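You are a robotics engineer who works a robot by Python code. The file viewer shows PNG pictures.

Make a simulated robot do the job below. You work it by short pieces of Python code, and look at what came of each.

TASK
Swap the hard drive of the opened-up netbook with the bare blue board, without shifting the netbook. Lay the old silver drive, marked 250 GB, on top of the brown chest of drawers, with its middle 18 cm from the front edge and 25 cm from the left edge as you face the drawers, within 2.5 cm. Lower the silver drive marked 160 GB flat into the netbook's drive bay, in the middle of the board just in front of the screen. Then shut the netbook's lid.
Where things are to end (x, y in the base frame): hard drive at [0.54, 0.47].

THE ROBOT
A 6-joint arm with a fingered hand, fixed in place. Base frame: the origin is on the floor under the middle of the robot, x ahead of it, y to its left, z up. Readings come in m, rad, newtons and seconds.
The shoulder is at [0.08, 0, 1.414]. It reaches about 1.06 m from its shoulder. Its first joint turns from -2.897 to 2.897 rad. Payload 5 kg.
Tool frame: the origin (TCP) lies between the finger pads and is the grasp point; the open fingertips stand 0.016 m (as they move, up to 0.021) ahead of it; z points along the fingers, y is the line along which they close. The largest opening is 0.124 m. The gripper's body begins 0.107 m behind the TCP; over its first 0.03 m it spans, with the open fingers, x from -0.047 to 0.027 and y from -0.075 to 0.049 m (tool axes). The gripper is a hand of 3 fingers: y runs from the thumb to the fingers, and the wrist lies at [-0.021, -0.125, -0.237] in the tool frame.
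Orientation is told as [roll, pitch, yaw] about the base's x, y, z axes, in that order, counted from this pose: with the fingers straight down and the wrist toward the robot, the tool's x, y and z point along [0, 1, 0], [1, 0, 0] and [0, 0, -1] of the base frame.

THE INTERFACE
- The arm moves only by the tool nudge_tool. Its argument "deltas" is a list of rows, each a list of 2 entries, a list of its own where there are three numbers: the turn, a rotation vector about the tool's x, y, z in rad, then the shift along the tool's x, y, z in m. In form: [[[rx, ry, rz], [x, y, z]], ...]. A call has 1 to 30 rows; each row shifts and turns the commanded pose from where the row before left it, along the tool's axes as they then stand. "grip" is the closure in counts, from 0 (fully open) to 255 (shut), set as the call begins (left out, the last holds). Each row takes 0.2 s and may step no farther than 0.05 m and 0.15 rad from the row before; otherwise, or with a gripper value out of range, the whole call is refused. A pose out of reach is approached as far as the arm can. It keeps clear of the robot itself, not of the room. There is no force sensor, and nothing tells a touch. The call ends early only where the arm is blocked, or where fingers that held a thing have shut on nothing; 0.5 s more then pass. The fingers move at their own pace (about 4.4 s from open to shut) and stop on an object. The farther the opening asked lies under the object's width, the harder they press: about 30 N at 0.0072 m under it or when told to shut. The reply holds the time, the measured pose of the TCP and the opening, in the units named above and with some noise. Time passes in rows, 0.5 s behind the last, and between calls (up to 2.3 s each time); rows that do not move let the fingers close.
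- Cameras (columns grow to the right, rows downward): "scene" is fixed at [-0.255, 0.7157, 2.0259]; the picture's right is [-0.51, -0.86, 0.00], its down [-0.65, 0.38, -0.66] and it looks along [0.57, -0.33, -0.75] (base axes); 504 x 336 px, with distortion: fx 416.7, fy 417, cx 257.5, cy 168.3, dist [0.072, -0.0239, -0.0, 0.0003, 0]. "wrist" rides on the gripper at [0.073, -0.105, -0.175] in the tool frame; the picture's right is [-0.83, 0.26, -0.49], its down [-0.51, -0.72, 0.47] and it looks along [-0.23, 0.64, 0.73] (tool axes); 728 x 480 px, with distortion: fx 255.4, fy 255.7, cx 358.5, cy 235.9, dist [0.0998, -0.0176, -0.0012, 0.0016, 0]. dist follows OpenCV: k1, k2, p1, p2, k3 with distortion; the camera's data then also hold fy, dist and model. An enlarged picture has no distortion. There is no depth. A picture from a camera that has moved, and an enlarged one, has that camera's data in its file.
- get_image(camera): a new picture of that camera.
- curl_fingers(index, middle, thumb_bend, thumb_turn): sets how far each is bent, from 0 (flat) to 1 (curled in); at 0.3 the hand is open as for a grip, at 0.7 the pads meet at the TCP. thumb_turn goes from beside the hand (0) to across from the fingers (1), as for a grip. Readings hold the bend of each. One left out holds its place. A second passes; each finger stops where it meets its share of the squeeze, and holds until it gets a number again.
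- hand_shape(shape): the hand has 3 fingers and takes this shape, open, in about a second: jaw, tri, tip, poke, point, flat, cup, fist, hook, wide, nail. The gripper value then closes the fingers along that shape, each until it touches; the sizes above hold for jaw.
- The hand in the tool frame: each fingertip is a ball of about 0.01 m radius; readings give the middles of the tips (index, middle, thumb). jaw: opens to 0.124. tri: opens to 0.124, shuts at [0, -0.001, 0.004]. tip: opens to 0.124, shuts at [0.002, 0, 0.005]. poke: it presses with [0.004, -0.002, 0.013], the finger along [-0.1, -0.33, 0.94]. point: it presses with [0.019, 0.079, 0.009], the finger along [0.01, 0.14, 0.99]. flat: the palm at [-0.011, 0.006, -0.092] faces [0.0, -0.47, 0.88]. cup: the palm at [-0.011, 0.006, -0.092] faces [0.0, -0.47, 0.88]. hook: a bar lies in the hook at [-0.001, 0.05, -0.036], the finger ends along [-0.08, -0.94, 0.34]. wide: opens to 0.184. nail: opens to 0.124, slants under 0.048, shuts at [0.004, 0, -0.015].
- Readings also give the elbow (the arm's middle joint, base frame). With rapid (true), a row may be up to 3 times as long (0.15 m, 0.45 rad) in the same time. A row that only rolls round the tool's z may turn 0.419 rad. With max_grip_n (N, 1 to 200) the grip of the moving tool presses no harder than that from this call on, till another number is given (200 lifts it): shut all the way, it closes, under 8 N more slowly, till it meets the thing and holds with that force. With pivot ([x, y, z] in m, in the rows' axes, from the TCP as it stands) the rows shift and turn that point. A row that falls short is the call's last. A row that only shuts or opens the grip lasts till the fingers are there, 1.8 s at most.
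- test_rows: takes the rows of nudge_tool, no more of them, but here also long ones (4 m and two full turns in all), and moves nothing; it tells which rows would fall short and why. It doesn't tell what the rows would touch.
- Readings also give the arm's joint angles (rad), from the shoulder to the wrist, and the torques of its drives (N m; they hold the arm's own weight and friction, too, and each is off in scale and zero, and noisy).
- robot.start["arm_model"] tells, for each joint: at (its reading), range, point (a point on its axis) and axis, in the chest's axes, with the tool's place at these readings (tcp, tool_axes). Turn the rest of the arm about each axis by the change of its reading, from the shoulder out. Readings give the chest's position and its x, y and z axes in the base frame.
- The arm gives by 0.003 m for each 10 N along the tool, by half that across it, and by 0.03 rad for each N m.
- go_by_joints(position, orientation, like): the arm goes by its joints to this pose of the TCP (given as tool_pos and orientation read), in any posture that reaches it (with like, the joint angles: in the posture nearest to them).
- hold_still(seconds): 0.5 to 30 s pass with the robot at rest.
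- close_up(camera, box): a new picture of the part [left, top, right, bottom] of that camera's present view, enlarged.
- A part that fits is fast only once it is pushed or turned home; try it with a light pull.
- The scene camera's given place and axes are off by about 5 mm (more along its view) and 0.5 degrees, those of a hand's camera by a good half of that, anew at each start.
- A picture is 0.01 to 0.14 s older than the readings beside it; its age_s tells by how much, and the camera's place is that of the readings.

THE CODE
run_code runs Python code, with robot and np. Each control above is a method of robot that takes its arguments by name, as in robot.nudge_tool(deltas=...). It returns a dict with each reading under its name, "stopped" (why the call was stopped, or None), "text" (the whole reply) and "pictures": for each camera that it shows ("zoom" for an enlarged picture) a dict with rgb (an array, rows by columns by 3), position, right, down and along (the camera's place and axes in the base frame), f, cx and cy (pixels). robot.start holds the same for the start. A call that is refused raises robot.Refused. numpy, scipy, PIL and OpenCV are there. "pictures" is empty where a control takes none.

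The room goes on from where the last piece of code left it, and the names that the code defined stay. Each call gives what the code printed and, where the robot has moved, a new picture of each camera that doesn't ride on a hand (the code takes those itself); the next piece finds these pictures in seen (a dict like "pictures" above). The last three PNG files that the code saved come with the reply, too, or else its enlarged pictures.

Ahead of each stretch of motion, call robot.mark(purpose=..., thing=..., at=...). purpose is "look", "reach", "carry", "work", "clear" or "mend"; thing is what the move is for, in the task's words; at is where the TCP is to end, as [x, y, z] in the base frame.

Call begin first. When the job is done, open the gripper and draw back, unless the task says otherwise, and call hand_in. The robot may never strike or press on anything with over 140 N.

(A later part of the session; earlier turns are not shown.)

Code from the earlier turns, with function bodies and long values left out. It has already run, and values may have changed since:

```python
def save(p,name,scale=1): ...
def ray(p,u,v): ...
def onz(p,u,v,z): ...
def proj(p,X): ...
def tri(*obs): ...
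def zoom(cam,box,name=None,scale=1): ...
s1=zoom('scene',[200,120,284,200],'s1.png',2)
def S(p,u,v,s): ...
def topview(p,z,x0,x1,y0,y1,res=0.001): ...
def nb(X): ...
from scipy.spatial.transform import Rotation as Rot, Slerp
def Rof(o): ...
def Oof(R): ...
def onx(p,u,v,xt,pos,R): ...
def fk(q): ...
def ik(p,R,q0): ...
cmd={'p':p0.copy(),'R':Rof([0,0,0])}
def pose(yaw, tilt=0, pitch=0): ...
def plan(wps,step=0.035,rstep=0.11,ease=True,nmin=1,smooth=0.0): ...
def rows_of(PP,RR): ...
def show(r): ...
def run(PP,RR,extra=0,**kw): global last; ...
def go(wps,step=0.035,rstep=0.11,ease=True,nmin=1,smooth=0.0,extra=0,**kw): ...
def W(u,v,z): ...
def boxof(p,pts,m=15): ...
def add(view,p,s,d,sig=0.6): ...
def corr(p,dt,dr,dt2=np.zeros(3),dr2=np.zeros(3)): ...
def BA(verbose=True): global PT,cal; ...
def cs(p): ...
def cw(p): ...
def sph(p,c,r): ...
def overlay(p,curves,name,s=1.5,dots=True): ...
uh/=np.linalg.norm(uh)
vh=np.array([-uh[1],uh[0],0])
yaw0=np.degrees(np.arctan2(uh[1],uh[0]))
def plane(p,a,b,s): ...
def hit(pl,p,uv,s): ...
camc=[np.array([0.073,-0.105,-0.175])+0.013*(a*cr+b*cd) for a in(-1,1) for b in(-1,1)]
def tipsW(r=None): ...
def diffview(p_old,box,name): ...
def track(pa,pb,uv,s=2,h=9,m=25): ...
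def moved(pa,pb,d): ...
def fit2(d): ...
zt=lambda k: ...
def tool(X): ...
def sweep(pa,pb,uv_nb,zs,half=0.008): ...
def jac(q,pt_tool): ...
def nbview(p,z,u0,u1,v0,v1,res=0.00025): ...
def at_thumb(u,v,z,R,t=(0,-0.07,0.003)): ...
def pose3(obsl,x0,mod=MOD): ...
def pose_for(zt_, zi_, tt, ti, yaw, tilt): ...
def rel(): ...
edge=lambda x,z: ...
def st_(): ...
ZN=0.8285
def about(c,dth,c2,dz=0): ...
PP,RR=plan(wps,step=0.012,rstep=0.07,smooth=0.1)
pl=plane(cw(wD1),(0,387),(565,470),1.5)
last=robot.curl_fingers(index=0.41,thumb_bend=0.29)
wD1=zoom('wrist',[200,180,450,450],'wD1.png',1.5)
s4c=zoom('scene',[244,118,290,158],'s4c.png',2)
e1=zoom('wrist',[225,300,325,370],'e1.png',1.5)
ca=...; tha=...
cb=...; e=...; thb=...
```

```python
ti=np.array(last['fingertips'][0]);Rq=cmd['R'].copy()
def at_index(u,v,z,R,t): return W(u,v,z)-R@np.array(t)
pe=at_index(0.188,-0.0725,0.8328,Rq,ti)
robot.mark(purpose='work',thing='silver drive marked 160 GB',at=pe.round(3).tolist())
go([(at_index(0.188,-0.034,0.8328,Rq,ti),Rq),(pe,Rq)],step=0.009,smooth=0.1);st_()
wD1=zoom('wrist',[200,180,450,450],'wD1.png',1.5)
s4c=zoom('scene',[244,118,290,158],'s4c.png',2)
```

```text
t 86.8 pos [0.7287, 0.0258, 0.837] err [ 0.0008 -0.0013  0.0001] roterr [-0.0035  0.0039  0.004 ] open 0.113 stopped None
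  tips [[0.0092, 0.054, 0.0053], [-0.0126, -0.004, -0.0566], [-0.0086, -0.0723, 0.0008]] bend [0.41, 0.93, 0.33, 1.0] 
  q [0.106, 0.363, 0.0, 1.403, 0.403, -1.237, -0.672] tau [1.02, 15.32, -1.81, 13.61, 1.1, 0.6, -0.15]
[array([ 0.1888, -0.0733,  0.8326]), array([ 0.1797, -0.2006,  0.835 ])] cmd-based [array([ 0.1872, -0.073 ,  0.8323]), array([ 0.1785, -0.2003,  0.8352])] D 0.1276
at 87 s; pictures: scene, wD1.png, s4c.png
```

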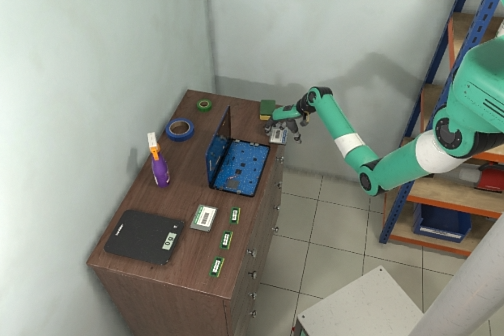

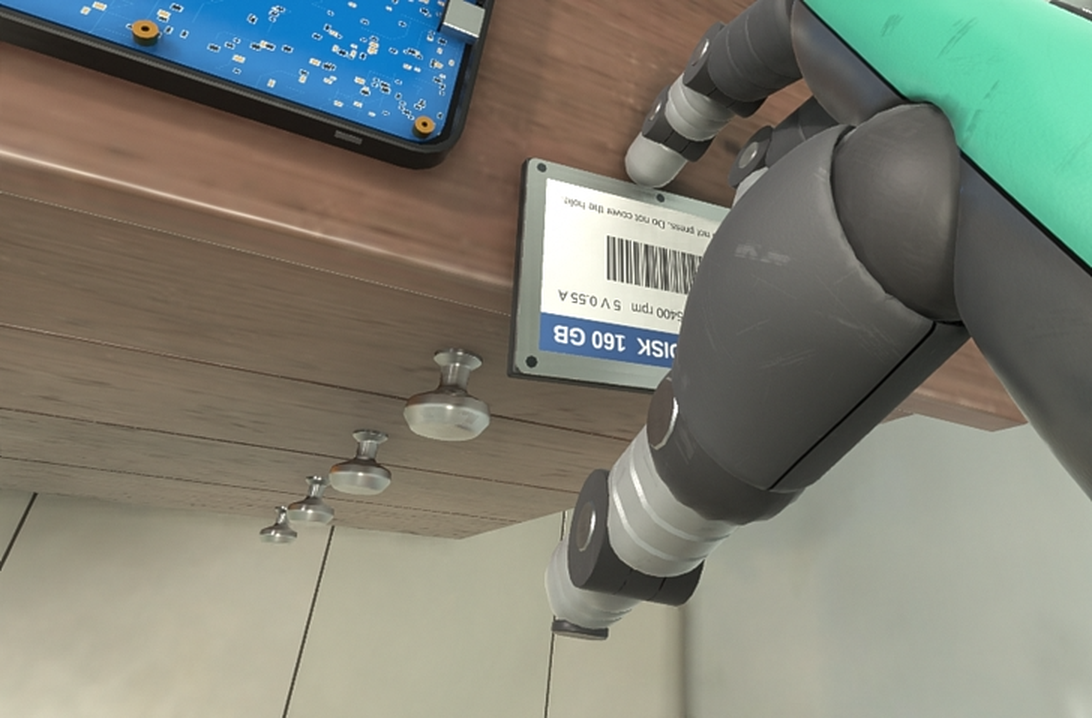

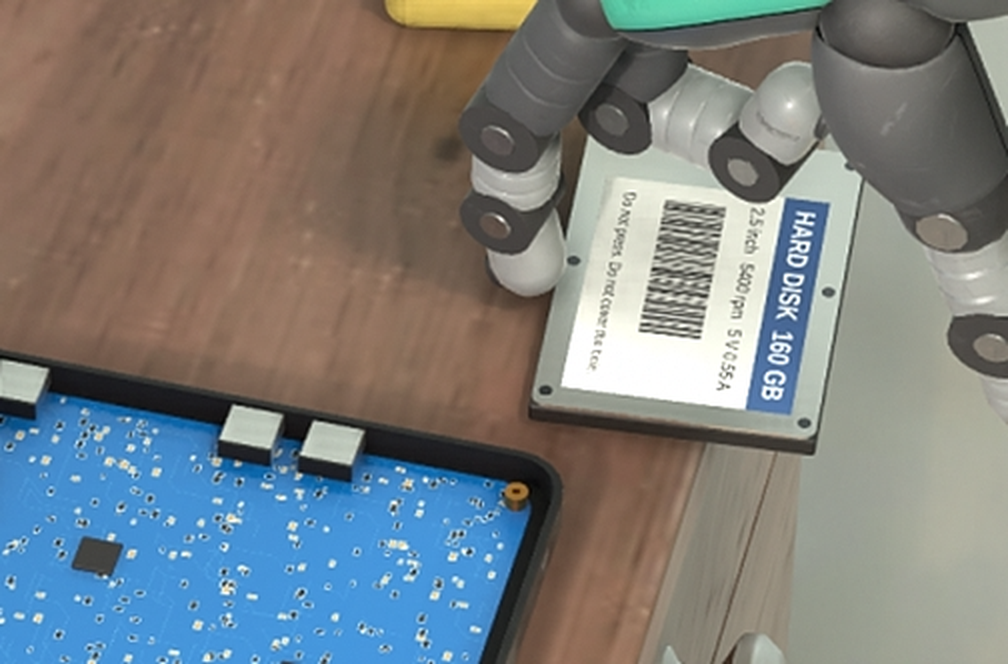

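```python
ca,tha,e=fit2({k:onz(*S(cs(s4c),*uv,2),ZN) for k,uv in {'FR':(546,390),'BR':(805,423),'FM':(574,260),'BM':(829,292)}.items()});print(ca,tha,e)
cb,thb,e=fit2({k:onz(*S(cw(wD1),*uv,1.5),ZN) for k,uv in {'FR':(541,167),'BR':(531,361),'FM':(660,198)}.items()});print(cb,thb,e)
print('highlight',[nb(onz(*S(cw(wD1),*uv,1.5),0.8212))[:2] for uv in [(0,153),(300,228),(500,279)]])
print('sFR',nb(onz(*S(cs(s4c),516,491,2),0.8318)),nb(onz(*S(cw(wD1),424,125,1.5),0.8318)))
print('knob',nb(tri(S(cw(wD1),446,420,1.5),S(cs(s1),838,332,2))[0]))
```

```text
[ 0.1994 -0.1122] -173.2800921377227 0.00017592567308935547
[ 0.1978 -0.1146] -173.28696739698063 0.0005045558867008137
highlight [array([ 0.0248, -0.1324]), array([ 0.0899, -0.1291]), array([ 0.1458, -0.1266])]
sFR [ 0.1134 -0.0893  0.8318] [ 0.1108 -0.0915  0.8318]
knob [ 0.1648 -0.1411  0.7196]
at 87 s; pictures: none, as the robot has not moved
```

```python
ti=np.array(last['fingertips'][0]);tt=np.array(last['fingertips'][2])
go([(at_index(0.192,-0.069,0.8328,Rq,ti),Rq),(at_index(0.214,-0.067,0.8328,Rq,ti),Rq),(at_index(0.2145,-0.0742,0.8328,Rq,ti),Rq)],step=0.008)
line=np.degrees(np.arctan2(0.0085+0.005,0.116))
Rh,pit=pose_for(0.850,0.850,tt,ti,yaw0+3.5-line,9);print(pit,line)
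ph=at_thumb(0.134,-0.1385,0.850,Rh,tt)
robot.mark(purpose='reach',thing='silver drive marked 160 GB',at=(ph-[0,0,0.022]).round(3).tolist())
go([(cmd['p']+[0,0,0.016]+0.005*vh,Rq),(ph,Rh)],step=0.012,rstep=0.14);st_()
wD1=zoom('wrist',[200,180,450,450],'wD1.png',1.5)
s4c=zoom('scene',[244,118,290,158],'s4c.png',2)
```

```text
t 88.3 pos [0.7462, 0.0057, 0.8369] err [ 0.0005 -0.0006 -0.0005] roterr [-0.0015  0.0049  0.004 ] open 0.1136 stopped None
  tips [[0.0082, 0.0558, 0.0045], [-0.0126, -0.004, -0.0566], [-0.0086, -0.0723, 0.0008]] bend [0.41, 0.93, 0.33, 1.0] 
  q [0.14, 0.415, 0.0, 1.323, 0.424, -1.227, -0.714] tau [0.77, 15.37, -1.46, 14.34, 1.21, 0.71, -0.07]
0.7623143313603333 6.638181292947411
t 91.3 pos [0.7379, 0.0064, 0.8525] err [-0.0001 -0.0005 -0.0006] roterr [-0.0012  0.0049  0.0023] open 0.1132 stopped None
  tips [[0.0088, 0.0539, 0.0057], [-0.0126, -0.004, -0.0566], [-0.0086, -0.0723, 0.0008]] bend [0.41, 0.93, 0.33, 1.0] 
  q [-0.127, 0.319, 0.0, 1.494, -0.48, -1.332, 1.056] tau [0.59, 14.59, -1.62, 13.88, -1.36, 0.71, -0.09]
[array([ 0.2614, -0.1283,  0.849 ]), array([ 0.1343, -0.1387,  0.8493])] cmd-based [array([ 0.261 , -0.1277,  0.8495]), array([ 0.134 , -0.1385,  0.85  ])] D 0.1275
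at 91 s; pictures: scene, wD1.png, s4c.png
```

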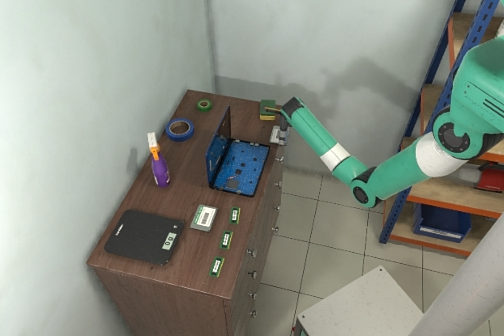

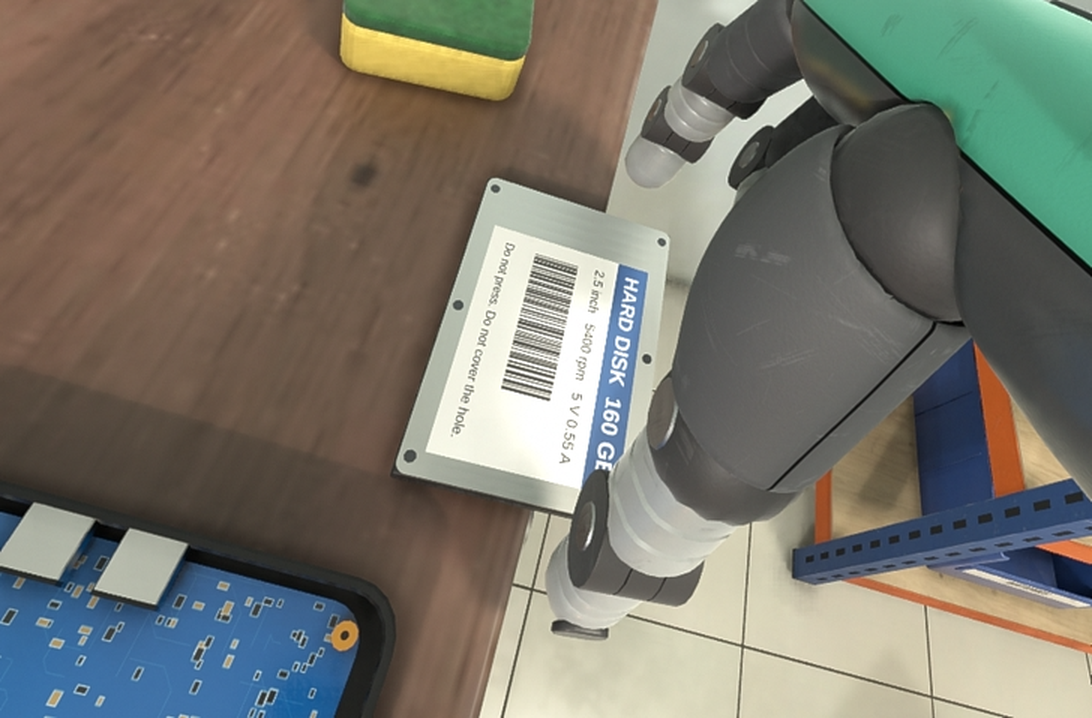

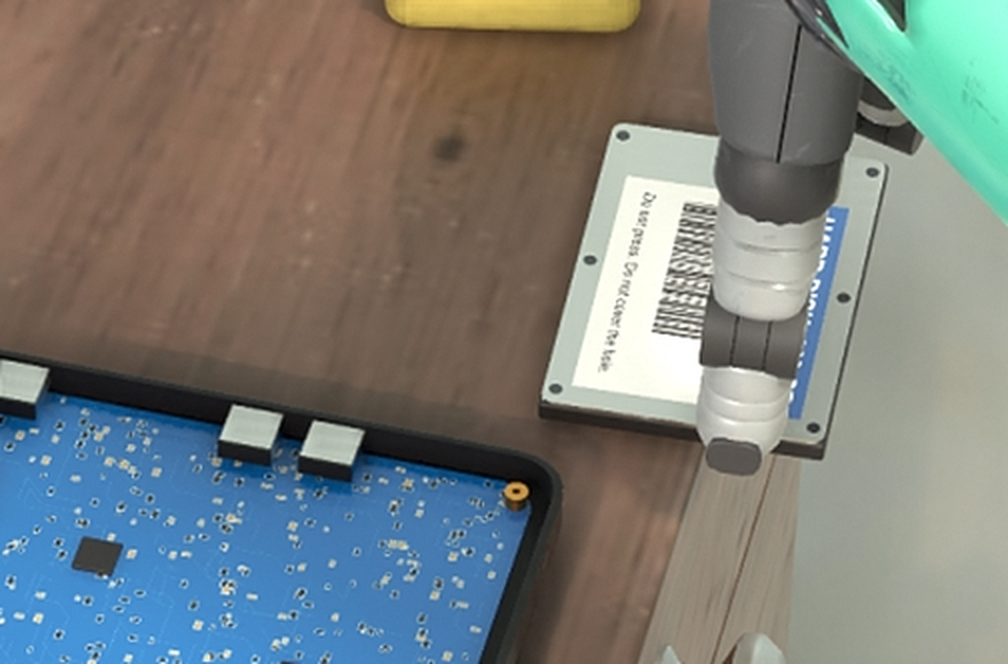

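```python
ca,tha,e=fit2({k:onz(*S(cs(s4c),*uv,2),ZN) for k,uv in {'FR':(555,388),'BR':(814,428),'FM':(590,260),'BM':(844,297),'FL':(623,135),'BL':(873,172)}.items()});print(ca,tha,e)
cb,thb,e=fit2({k:onz(*S(cw(wD1),*uv,1.5),ZN) for k,uv in {'FR':(410,456),'FM':(458,305),'FL':(495,188),'BL':(662,242),'BM':(647,359)}.items()});print(cb,thb,e)
print('edge',[nb(onz(*S(cw(wD1),*uv,1.5),0.8195))[:2] for uv in [(480,718),(530,512),(606,210),(657,0)]])
print('sFR',nb(onz(*S(cs(s4c),516,491,2),0.8318)),nb(onz(*S(cw(wD1),344,635,1.5),0.8318)))
```

```text
[ 0.1997 -0.116 ] -175.21957341157955 0.00032577761039565
[ 0.2007 -0.1156] -175.12859113656998 0.0004704621831652933
edge [array([ 0.1061, -0.1273]), array([ 0.152 , -0.1252]), array([ 0.2582, -0.1214]), array([ 0.3869, -0.1159])]
sFR [ 0.1134 -0.0893  0.8318] [ 0.1133 -0.0896  0.8318]
at 91 s; pictures: none, as the robot has not moved
```

```python
ti=np.array(last['fingertips'][0]);tt=np.array(last['fingertips'][2])
line=np.degrees(np.arctan2(ti[0]-tt[0],ti[1]-tt[1]))
yawh=yaw0+4.8-line
Rh,pit=pose_for(0.8280,0.8272,tt,ti,yawh,11);print(pit,line)
ph=at_thumb(0.1385,-0.1412,0.8280,Rh,tt);print(nb(ph+Rh@ti))
go([(ph+[0,0,0.011],Rh),(ph,Rh)],step=0.008,max_grip_n=18);st_()
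wD0=zoom('wrist',[200,180,450,450],'wD0.png',1.5)
sOK=zoom('scene',[244,118,290,158]);a_,b_,mx=track(s4c,sOK,(555,388));print(a_,b_,mx)
if abs(np.array(a_)-b_).max()<2 and abs(last['tool_pos'][2]-cmd['p'][2])<0.002:
    last=robot.curl_fingers(index=0.75,thumb_bend=0.6);show(last);st_()
wD1=zoom('wrist',[200,180,450,450],'wD1.png',1.5)
s4d=zoom('scene',[244,118,290,158],'s4d.png',2)
```

```text
0.319048014304361 7.85024064796105
[ 0.2655 -0.1301  0.8272]
t 92.5 pos [0.7393, 0.001, 0.8308] err [ 0.0001 -0.0008 -0.    ] roterr [ 0.003  -0.006   0.0027] open 0.1132 stopped None
  tips [[0.0088, 0.0539, 0.0057], [-0.0126, -0.004, -0.0566], [-0.0086, -0.0723, 0.0008]] bend [0.41, 0.93, 0.33, 1.0] 
  q [-0.106, 0.305, 0.0, 1.45, -0.459, -1.26, 1.073] tau [1.07, 14.06, -1.82, 15.3, -1.38, 0.89, -0.1]
[array([ 0.2662, -0.1307,  0.8269]), array([ 0.1392, -0.1415,  0.8283])] cmd-based [array([ 0.2655, -0.1301,  0.8272]), array([ 0.1385, -0.1412,  0.828 ])] D 0.1275
(277, 194) (277.0, 194.0) 0.9995327591896057
t 93.5 pos [0.737, -0.0004, 0.8297] err [-0.0022 -0.0022 -0.0011] roterr [-0.0003 -0.008   0.0092] open 0.0997 stopped None
  tips [[0.013, 0.0504, 0.0059], [-0.0126, -0.004, -0.0566], [-0.006, -0.063, 0.0043]] bend [0.43, 0.93, 0.34, 1.0] 
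  q [-0.105, 0.302, 0.0, 1.456, -0.459, -1.265, 1.079] tau [-0.83, 16.93, -1.36, 15.75, -0.36, 2.17, 0.03]
[array([ 0.2625, -0.1293,  0.8265]), array([ 0.1481, -0.1411,  0.8241])] cmd-based [array([ 0.2622, -0.1257,  0.8278]), array([ 0.148 , -0.1385,  0.8251])] D 0.115
at 94 s; pictures: scene, wD0.png, wD1.png, s4d.png
```

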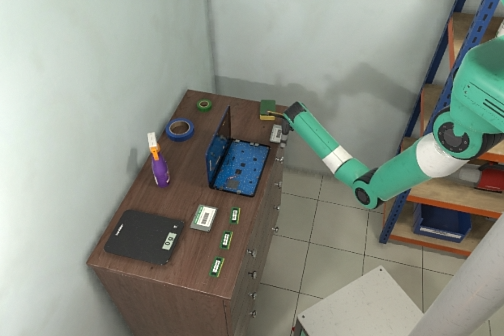

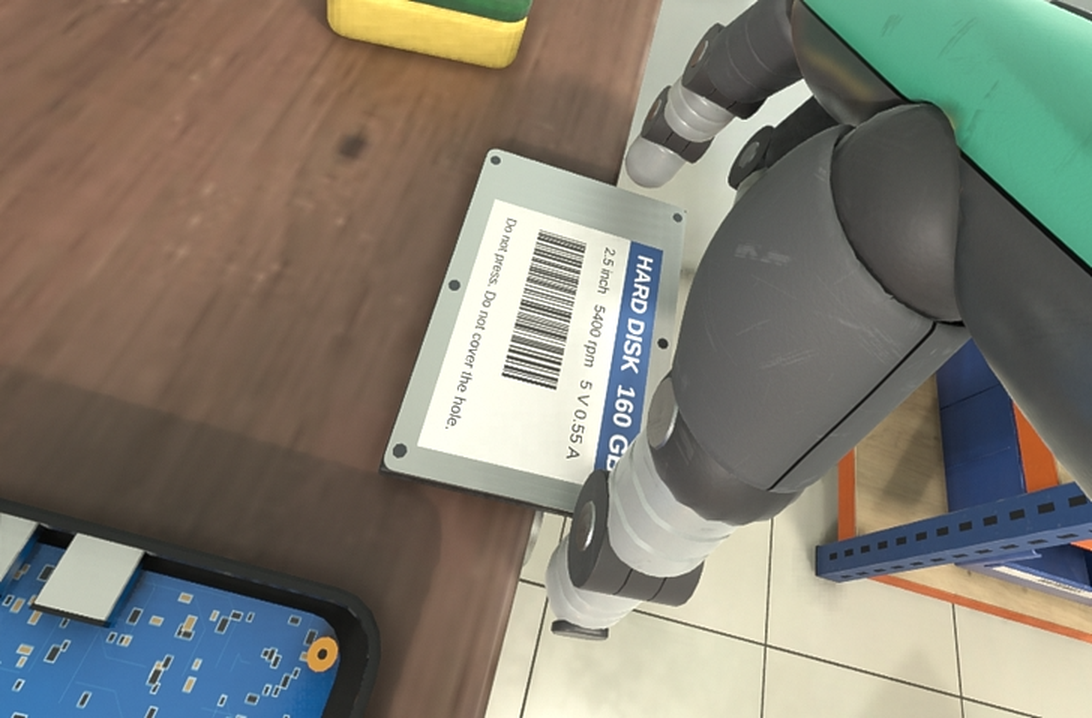

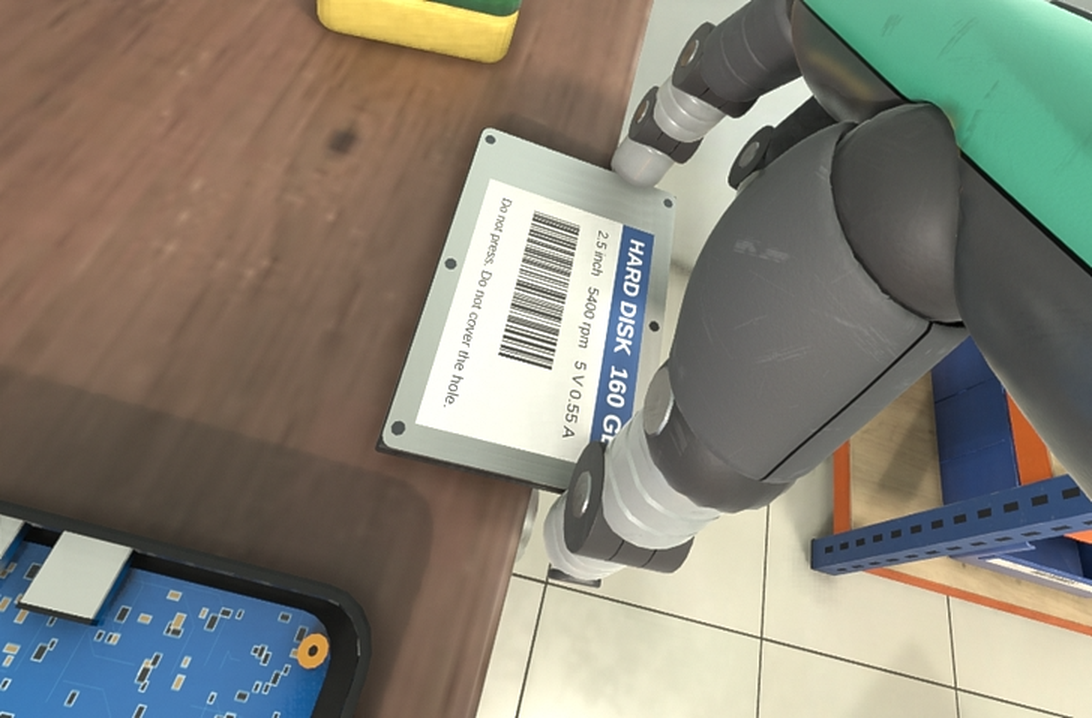

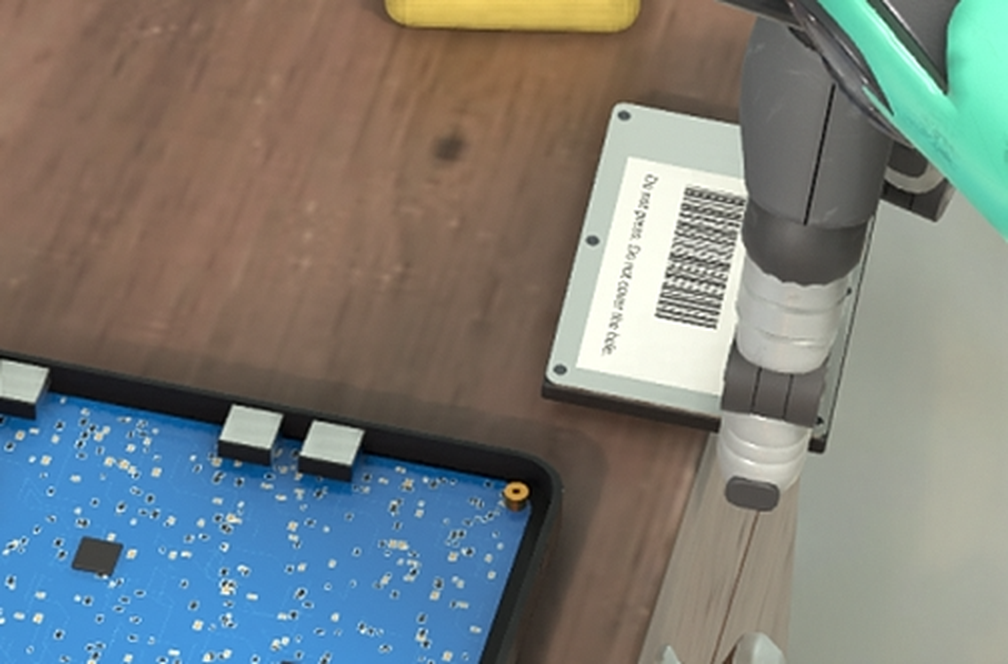

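```python
robot.mark(purpose='carry',thing='silver drive marked 160 GB',at=W(0.008,-0.022,0.842).round(3).tolist())
wG0=wD1;pL=cmd['p'].copy()
PP=np.array([pL+[0,0,dz]+dv*vh for dz,dv in ((0,0),(0.002,-0.002),(0.006,-0.002),(0.010,0.002),(0.012,0.012),(0.012,0.022))]);run(PP,np.array([Rh]*len(PP)));st_()
wD1=zoom('wrist',[200,180,450,450],'wD1.png',1.5)
s4d=zoom('scene',[244,118,290,158],'s4d.png',2)
b2=zoom('scene',[215,140,265,185],'b2.png',2)
```

```text
t 95.0 pos [0.7548, 0.0172, 0.8424] err [-0.0004  0.0003 -0.0004] roterr [-0.0005 -0.002  -0.    ] open 0.0997 stopped None
  tips [[0.0141, 0.0506, 0.0057], [-0.0126, -0.004, -0.0566], [-0.0063, -0.0619, 0.0041]] bend [0.42, 0.93, 0.34, 1.0] 
  q [-0.131, 0.351, 0.0, 1.417, -0.468, -1.274, 1.093] tau [1.28, 15.45, -2.0, 15.25, -1.23, 0.9, 0.04]
[array([ 0.2619, -0.1028,  0.8398]), array([ 0.1485, -0.117 ,  0.8368])] cmd-based [array([ 0.2625, -0.1027,  0.8402]), array([ 0.1491, -0.1169,  0.8373])] D 0.1143
at 95 s; pictures: scene, wD1.png, s4d.png, b2.png
```

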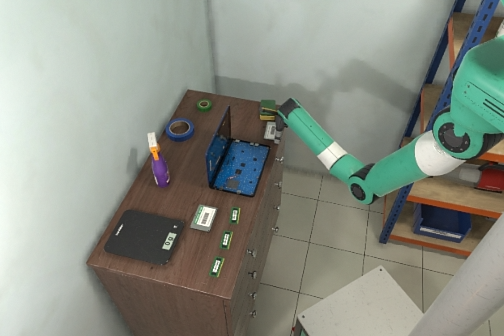

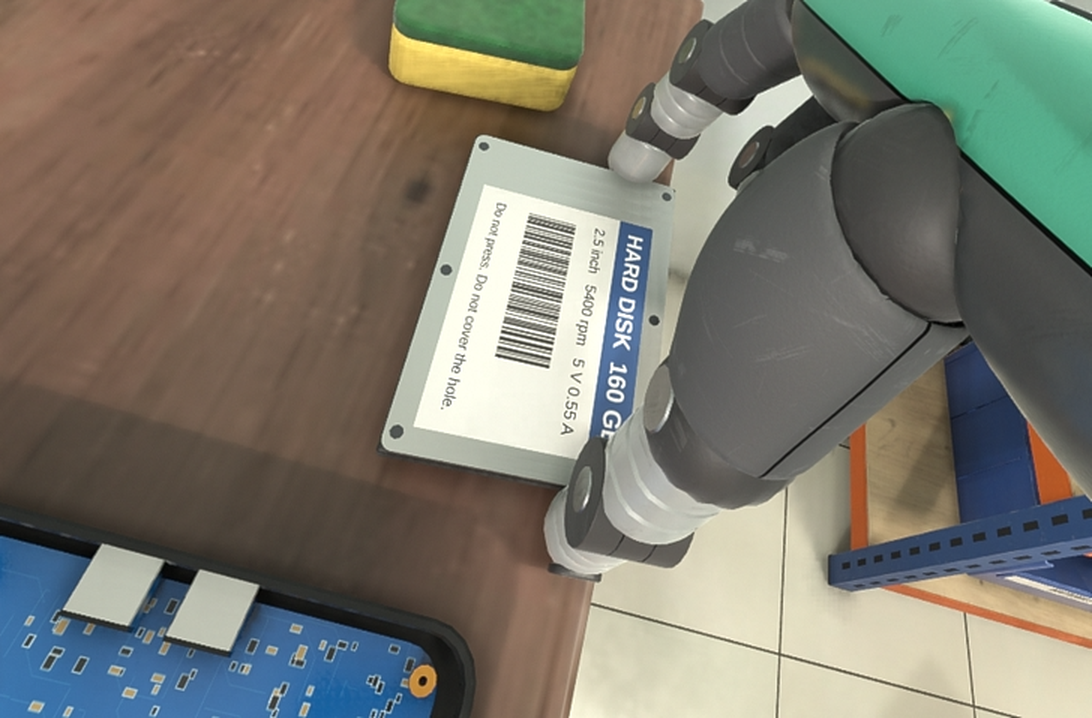

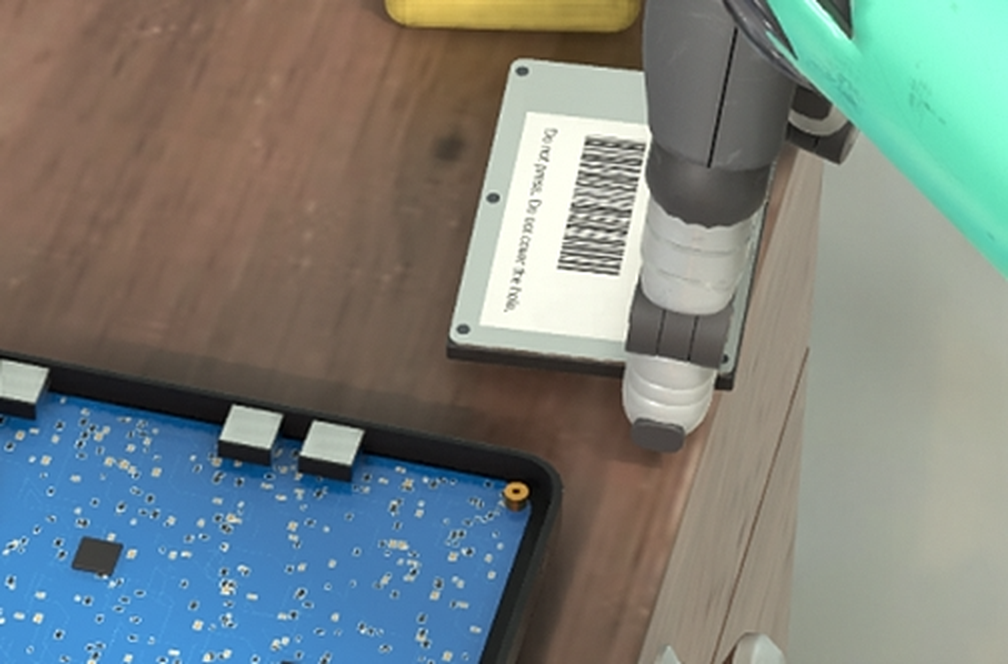

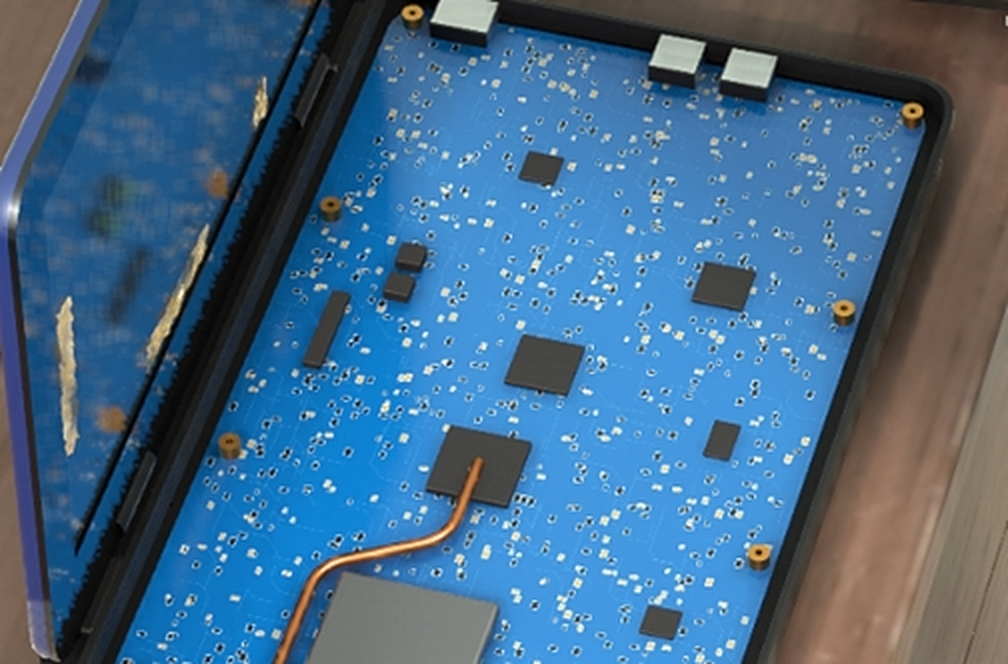

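```python
import inspect
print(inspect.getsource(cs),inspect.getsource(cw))
w=robot.get_image(camera='wrist')['pictures']['wrist'];save(w,'w.png',1.5)
save(wD1,'a.png',1.5);save(s4d,'b.png',2)
cD,RDr=pose3([(cw(wD1),1.5,dict(FR=(396,431),FM=(445,269),FL=(483,146),BL=(667,197),BM=(654,320))),(cs(s4d),2,dict(FR=(463,329),FM=(493,198),FL=(522,71),BR=(724,358)))],[0.203,-0.091,0.84,0,0,3.26]);rel()
pose3([(cw(wD1),1.5,dict(FR=(396,431),FM=(445,269),FL=(483,146),BL=(667,197),BM=(654,320)))],[0.203,-0.091,0.84,0,0,3.26])
pose3([(cs(s4d),2,dict(FR=(463,329),FM=(493,198),FL=(522,71),BR=(724,358)))],[0.203,-0.091,0.84,0,0,3.26])
```

```text
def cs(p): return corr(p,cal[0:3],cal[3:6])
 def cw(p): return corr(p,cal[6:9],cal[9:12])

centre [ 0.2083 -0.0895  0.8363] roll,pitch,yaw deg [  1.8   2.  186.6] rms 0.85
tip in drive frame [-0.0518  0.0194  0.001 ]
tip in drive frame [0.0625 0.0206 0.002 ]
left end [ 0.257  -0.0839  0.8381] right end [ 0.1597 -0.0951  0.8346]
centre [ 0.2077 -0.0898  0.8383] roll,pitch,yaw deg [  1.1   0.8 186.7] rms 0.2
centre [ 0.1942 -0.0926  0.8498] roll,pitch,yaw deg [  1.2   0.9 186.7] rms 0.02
at 95 s; pictures: w.png, a.png, b.png
```

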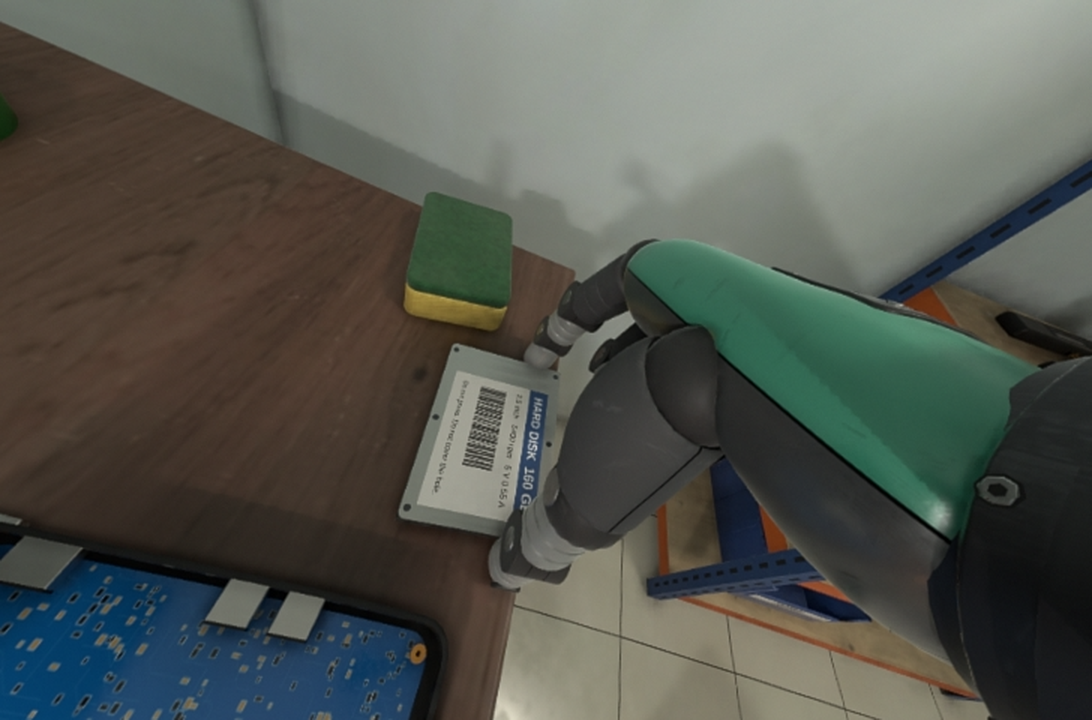

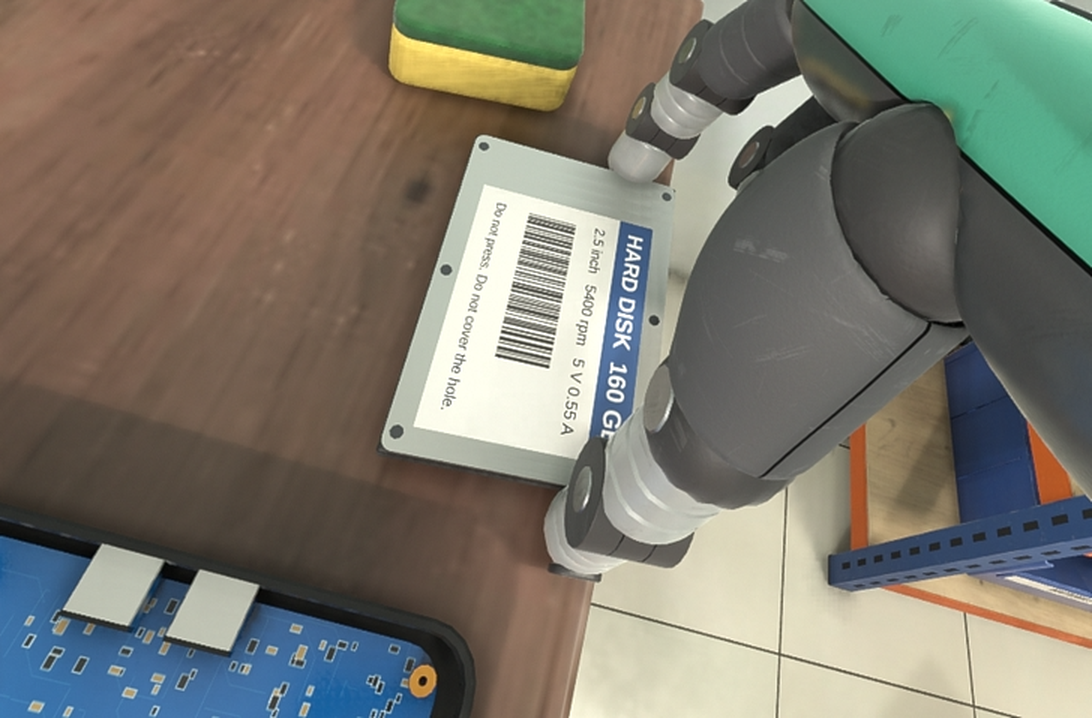

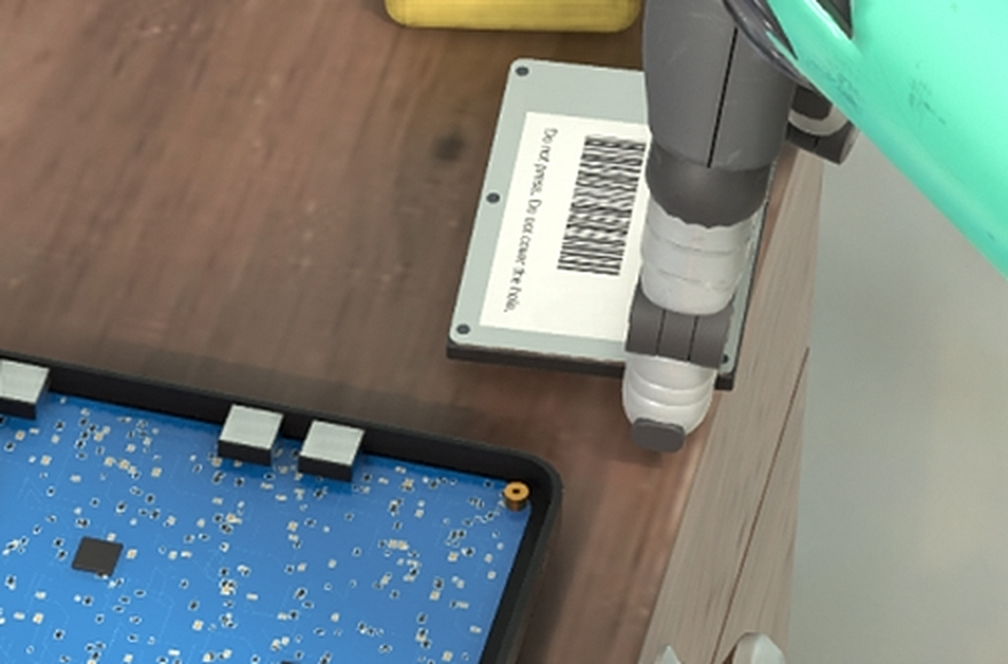

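```python
B=np.stack([uh,vh,[0,0,1]],1)
cDn=W(0.2055,-0.0902,0.8393);RDn=B@Rot.from_euler('xyz',np.radians([1.15,0.85,186.7])).as_matrix()
d_t=cmd['R'].T@(cDn-cmd['p']);R_t=cmd['R'].T@RDn
def hand_for(u,v,z,roll=0,pitch=0,yaw=180.5):
    RD=B@Rot.from_euler('xyz',np.radians([roll,pitch,yaw])).as_matrix();R=RD@R_t.T
    return W(u,v,z)-R@d_t,R
ti,tm,tt=[np.array(t) for t in last['fingertips']]
for z,pt in [(0.862,0),(0.844,0),(0.843,-2)]:
    p,R=hand_for(0.001,0.001,z,0,pt)
    print('TCP',nb(p),'index',nb(p+R@ti),'thumb',nb(p+R@tt),'mid',nb(p+R@tm))
    print('   cam',[nb(p+R@c).round(3) for c in camc])
pA,RA=hand_for(0.001,0.001,0.862)
p1,R1=hand_for(0.197,-0.083,0.866,1.0,0.7,186.3)
p2,R2=hand_for(0.03,-0.011,0.870,0.1,0.1,181.2)
PP,RR=plan([(p1,R1),(p2,R2),(pA,RA)],step=0.018,smooth=0.2)
for p,R in zip(PP,RR): print(nb(p+R@tt).round(3),nb(p+R@d_t).round(3),max(nb(p+R@c)[1] for c in camc).round(3))
print(robot.test_rows(deltas=rows_of(PP,RR))['text'])
save(b2,'b.png',1.5)
```

```text
TCP [ 0.004  -0.0242  0.865 ] index [ 0.0563 -0.0176  0.8617] thumb [-0.058  -0.0194  0.8604] mid [-0.0032 -0.0474  0.9178]
   cam [array([-0.083,  0.043,  1.056]), array([-0.103,  0.036,  1.041]), array([-0.08 ,  0.018,  1.064]), array([-0.1  ,  0.011,  1.049])]
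TCP [ 0.004  -0.0242  0.847 ] index [ 0.0563 -0.0176  0.8437] thumb [-0.058  -0.0194  0.8424] mid [-0.0032 -0.0474  0.8998]
   cam [array([-0.083,  0.043,  1.038]), array([-0.103,  0.036,  1.023]), array([-0.08 ,  0.018,  1.046]), array([-0.1  ,  0.011,  1.031])]
TCP [ 0.0041 -0.0242  0.8459] index [ 0.0563 -0.0176  0.8408] thumb [-0.058  -0.0194  0.8435] mid [-0.0012 -0.0474  0.8989]
   cam [array([-0.076,  0.043,  1.04 ]), array([-0.097,  0.036,  1.026]), array([-0.073,  0.018,  1.048]), array([-0.094,  0.011,  1.034])]
[ 0.149 -0.117  0.837] [ 0.205 -0.09   0.839] -0.054
[ 0.146 -0.115  0.846] [ 0.203 -0.088  0.848] -0.052
[ 0.141 -0.111  0.856] [ 0.198 -0.084  0.858] -0.048
[ 0.131 -0.105  0.863] [ 0.187 -0.079  0.865] -0.042
[ 0.116 -0.098  0.865] [ 0.173 -0.073  0.867] -0.036
[ 0.1   -0.091  0.865] [ 0.158 -0.066  0.867] -0.028
[ 0.085 -0.084  0.865] [ 0.142 -0.059  0.867] -0.021
[ 0.069 -0.077  0.866] [ 0.127 -0.053  0.868] -0.014
[ 0.054 -0.07   0.866] [ 0.112 -0.046  0.868] -0.007
[ 0.039 -0.063  0.867] [ 0.097 -0.04   0.868] -0.0
[ 0.023 -0.056  0.867] [ 0.081 -0.033  0.869] 0.007
[ 0.008 -0.049  0.867] [ 0.066 -0.026  0.869] 0.014
[-0.008 -0.042  0.868] [ 0.051 -0.02   0.87 ] 0.021
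[-0.023 -0.035  0.868] [ 0.035 -0.013  0.869] 0.028
[-0.038 -0.028  0.866] [ 0.021 -0.007  0.867] 0.034
[-0.05  -0.023  0.863] [ 0.009 -0.002  0.864] 0.039
[-0.058 -0.019  0.86 ] [0.001 0.001 0.862] 0.043
every row is in reach
fingertips at the last pose, as now bent (base frame): [[0.721, 0.195, 0.861], [0.658, 0.219, 0.918], [0.642, 0.278, 0.86]]
at 95 s; pictures: scene, b.png
```

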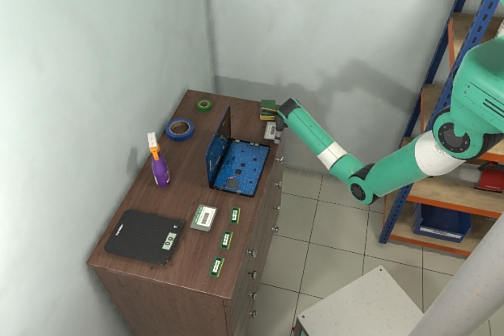

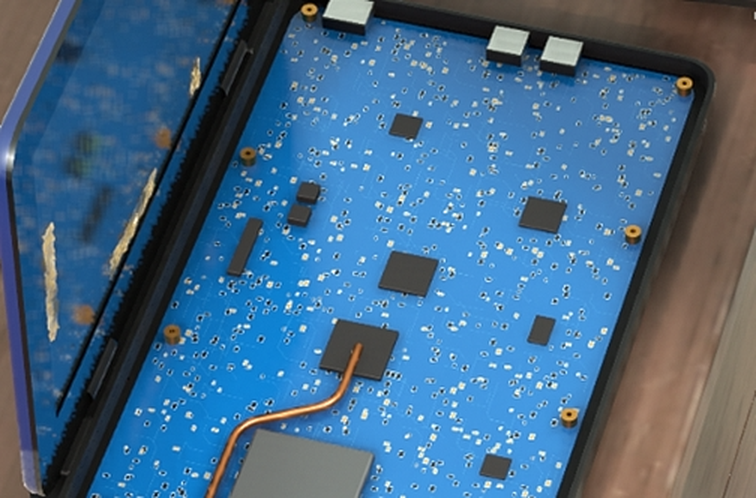

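```python
pF,RF=hand_for(0.001,0.001,0.843)
robot.mark(purpose='carry',thing='silver drive marked 160 GB',at=[float(x) for x in pF])
run(PP,RR)
wE=zoom('wrist',[220,180,450,450],'a.png',1.5)
sE=zoom('scene',[215,140,265,185],'b.png',2)
w=robot.get_image(camera='wrist')['pictures']['wrist'];save(w,'w.png',1.5)
print([nb(t) for t in tipsW()])
```

```text
t 98.5 pos [0.6816, 0.2304, 0.8642] err [ 0.0015  0.0003 -0.0008] roterr [0.0014 0.0018 0.0004] open 0.0997 stopped None
  tips [[0.0141, 0.0506, 0.0057], [-0.0126, -0.004, -0.0566], [-0.0063, -0.0619, 0.0041]] bend [0.42, 0.93, 0.34, 1.0] 
  q [-0.552, 0.379, 0.0, 1.44, -0.625, -1.581, 1.522] tau [0.74, 15.87, -1.48, 13.52, -1.87, 0.5, -0.04]
[array([ 0.0571, -0.0163,  0.8609]), array([-0.0023, -0.0463,  0.917 ]), array([-0.0572, -0.0182,  0.8597])]
at 99 s; pictures: scene, a.png, b.png, w.png
```

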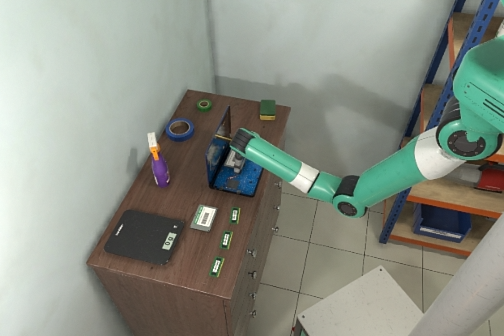

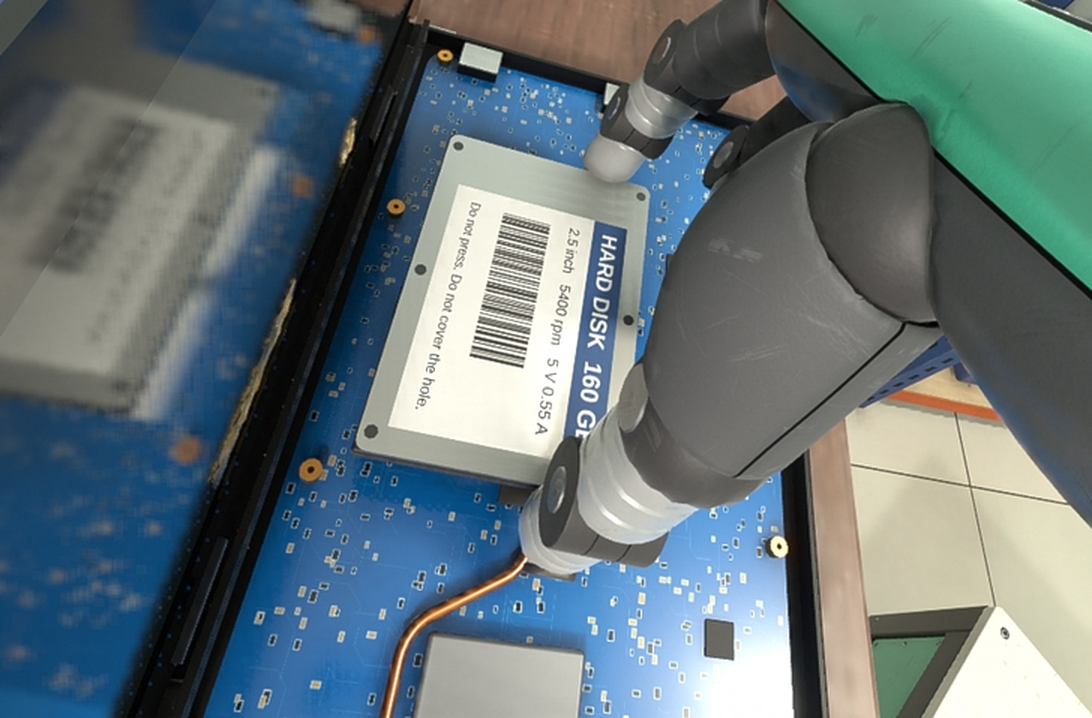

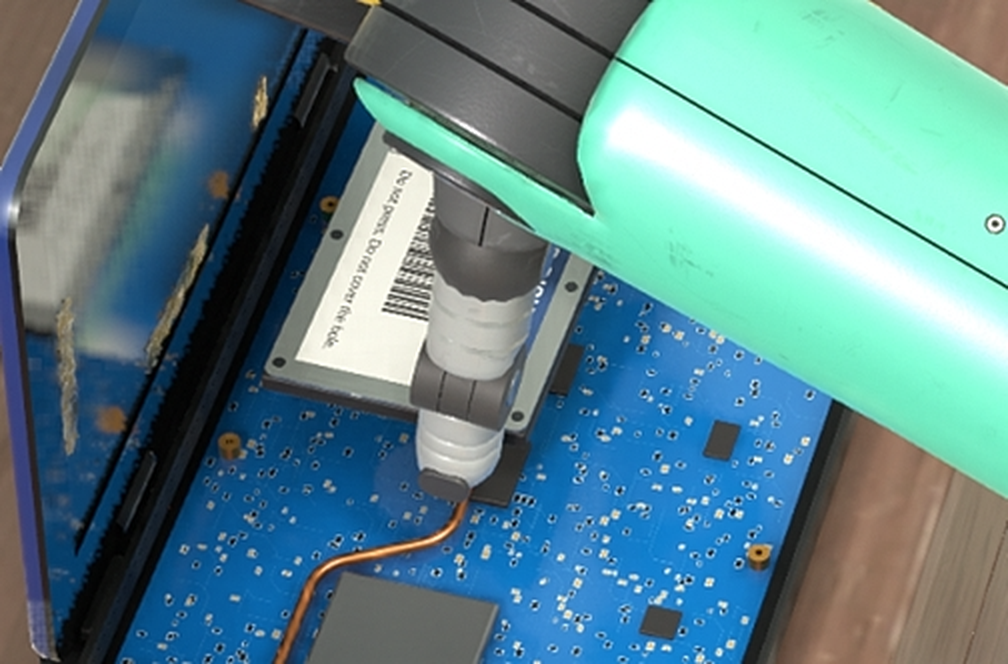

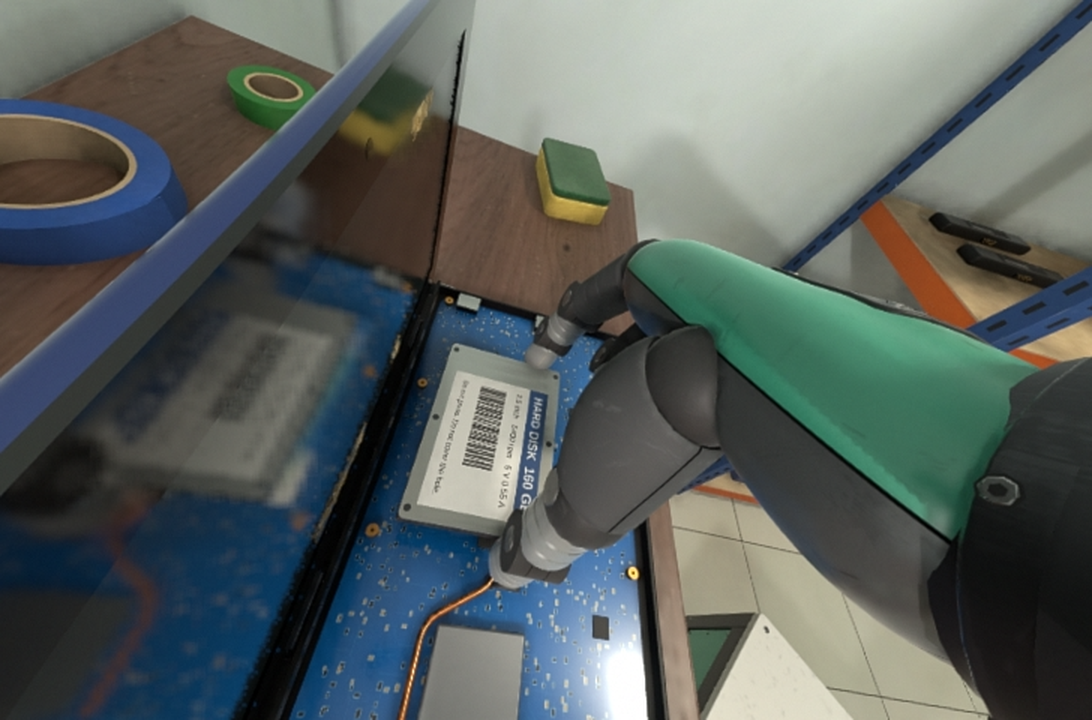

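```python
ow=(cw(wE),1.5,dict(FR=(371,431),FM=(420,269),FL=(458,146),BL=(641,197),BM=(628,320)))
os_=(cs(sE),2,dict(FR=(279,362),FM=(336,234),BM=(571,287),BR=(517,416)))
cD,RDr=pose3([ow,os_],[0,0,0.86,0,0,3.15]);rel()
pose3([ow],[0,0,0.86,0,0,3.15]);pose3([os_],[0,0,0.86,0,0,3.15])
for k,a,b in [('sB2',(396,207),(330,205)),('sB3',(310,469),(229,441)),('sBR',(445,55),(412,13)),('sF3',(779,546),(758,553))]:
    X,e=tri(S(cw(wE),*a,1.5),S(cs(b2),*b,2));print(k,nb(X),np.round(e,4),'wrist on .832',nb(onz(*S(cw(wE),*a,1.5),0.832)),'scene',nb(onz(*S(cs(b2),*b,2),0.832)))
for k,b in [('sFR',(912,111)),('sF2',(843,309))]: print(k,nb(onz(*S(cs(b2),*b,2),0.832)))
for b in [(358,346),(350,375),(340,398),(320,407),(260,420),(235,437)]: print('pipe',nb(onz(*S(cs(b2),*b,1.5),0.8315)))
for b in [(338,318),(398,326),(382,378),(320,368)]: print('cpu',nb(onz(*S(cs(b2),*b,1.5),0.830)))
```

```text
centre [0.0011 0.0013 0.862 ] roll,pitch,yaw deg [ -0.3   0.2 180.3] rms 0.53
tip in drive frame [-0.0559  0.0179 -0.0013]
tip in drive frame [ 0.0584  0.0192 -0.002 ]
left end [0.0501 0.0016 0.8622] right end [-0.0479  0.0011  0.8619]
centre [0.0015 0.0011 0.8614] roll,pitch,yaw deg [ -0.3   0.1 180.4] rms 0.13
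centre [0.0012 0.0019 0.8618] roll,pitch,yaw deg [ -0.5   0.5 180.5] rms 0.11
sB2 [0.0337 0.0477 0.8349] [0.0004 0.0004] wrist on .832 [0.0357 0.0477 0.832 ] scene [0.0359 0.0489 0.832 ]
sB3 [-0.0494  0.0459  0.8326] [0.0004 0.0004] wrist on .832 [-0.0492  0.0456  0.832 ] scene [-0.0491  0.0465  0.832 ]
sBR [0.1047 0.0493 0.8371] [0. 0.] wrist on .832 [0.1093 0.0499 0.832 ] scene [0.1094 0.0511 0.832 ]
sF3 [-0.0458 -0.094   0.8329] [0.0004 0.0004] wrist on .832 [-0.0453 -0.0948  0.832 ] scene [-0.0456 -0.0936  0.832 ]
sFR [ 0.1133 -0.089   0.832 ]
sF2 [ 0.0397 -0.0911  0.832 ]
pipe [-0.0369 -0.0163  0.8315]
pipe [-0.0499 -0.0178  0.8315]
pipe [-0.0604 -0.0178  0.8315]
pipe [-0.0661 -0.0126  0.8315]
pipe [-0.0773  0.0048  0.8315]
pipe [-0.0866  0.0104  0.8315]
cpu [-0.0257 -0.0054  0.83  ]
cpu [-0.0232 -0.0261  0.83  ]
cpu [-0.0468 -0.0282  0.83  ]
cpu [-0.0487 -0.0067  0.83  ]
at 99 s; pictures: none, as the robot has not moved
```

```python
d_t=cmd['R'].T@(cD-cmd['p']);R_t=cmd['R'].T@RDr
pF,RF=hand_for(0.0,0.001,0.8425,0,-1.6,181.1)
print('index',nb(pF+RF@ti),'thumb',nb(pF+RF@tt))
robot.mark(purpose='carry',thing='silver drive marked 160 GB',at=[float(x) for x in pF])
go([(pF,RF)],step=0.004)
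wE=zoom('wrist',[220,180,450,450],'a.png',1.5)
sE=zoom('scene',[215,140,265,185],'b.png',2)
print([nb(t) for t in tipsW()])
```

```text
index [ 0.0554 -0.0171  0.8405] thumb [-0.0588 -0.0206  0.8429]
t 100.2 pos [0.6804, 0.2307, 0.845] err [ 0.0009  0.0003 -0.0005] roterr [-0.0051 -0.0044  0.0053] open 0.0997 stopped None
  tips [[0.0139, 0.0528, 0.0059], [-0.0126, -0.004, -0.0566], [-0.0059, -0.0611, 0.0039]] bend [0.42, 0.93, 0.34, 1.0] 
  q [-0.541, 0.38, 0.0, 1.395, -0.597, -1.552, 1.527] tau [0.65, 14.81, -1.73, 13.35, -1.51, 0.36, -0.07]
[array([ 0.058 , -0.0171,  0.8398]), array([-0.0017, -0.0464,  0.8982]), array([-0.0575, -0.0192,  0.8424])]
at 100 s; pictures: scene, a.png, b.png
```

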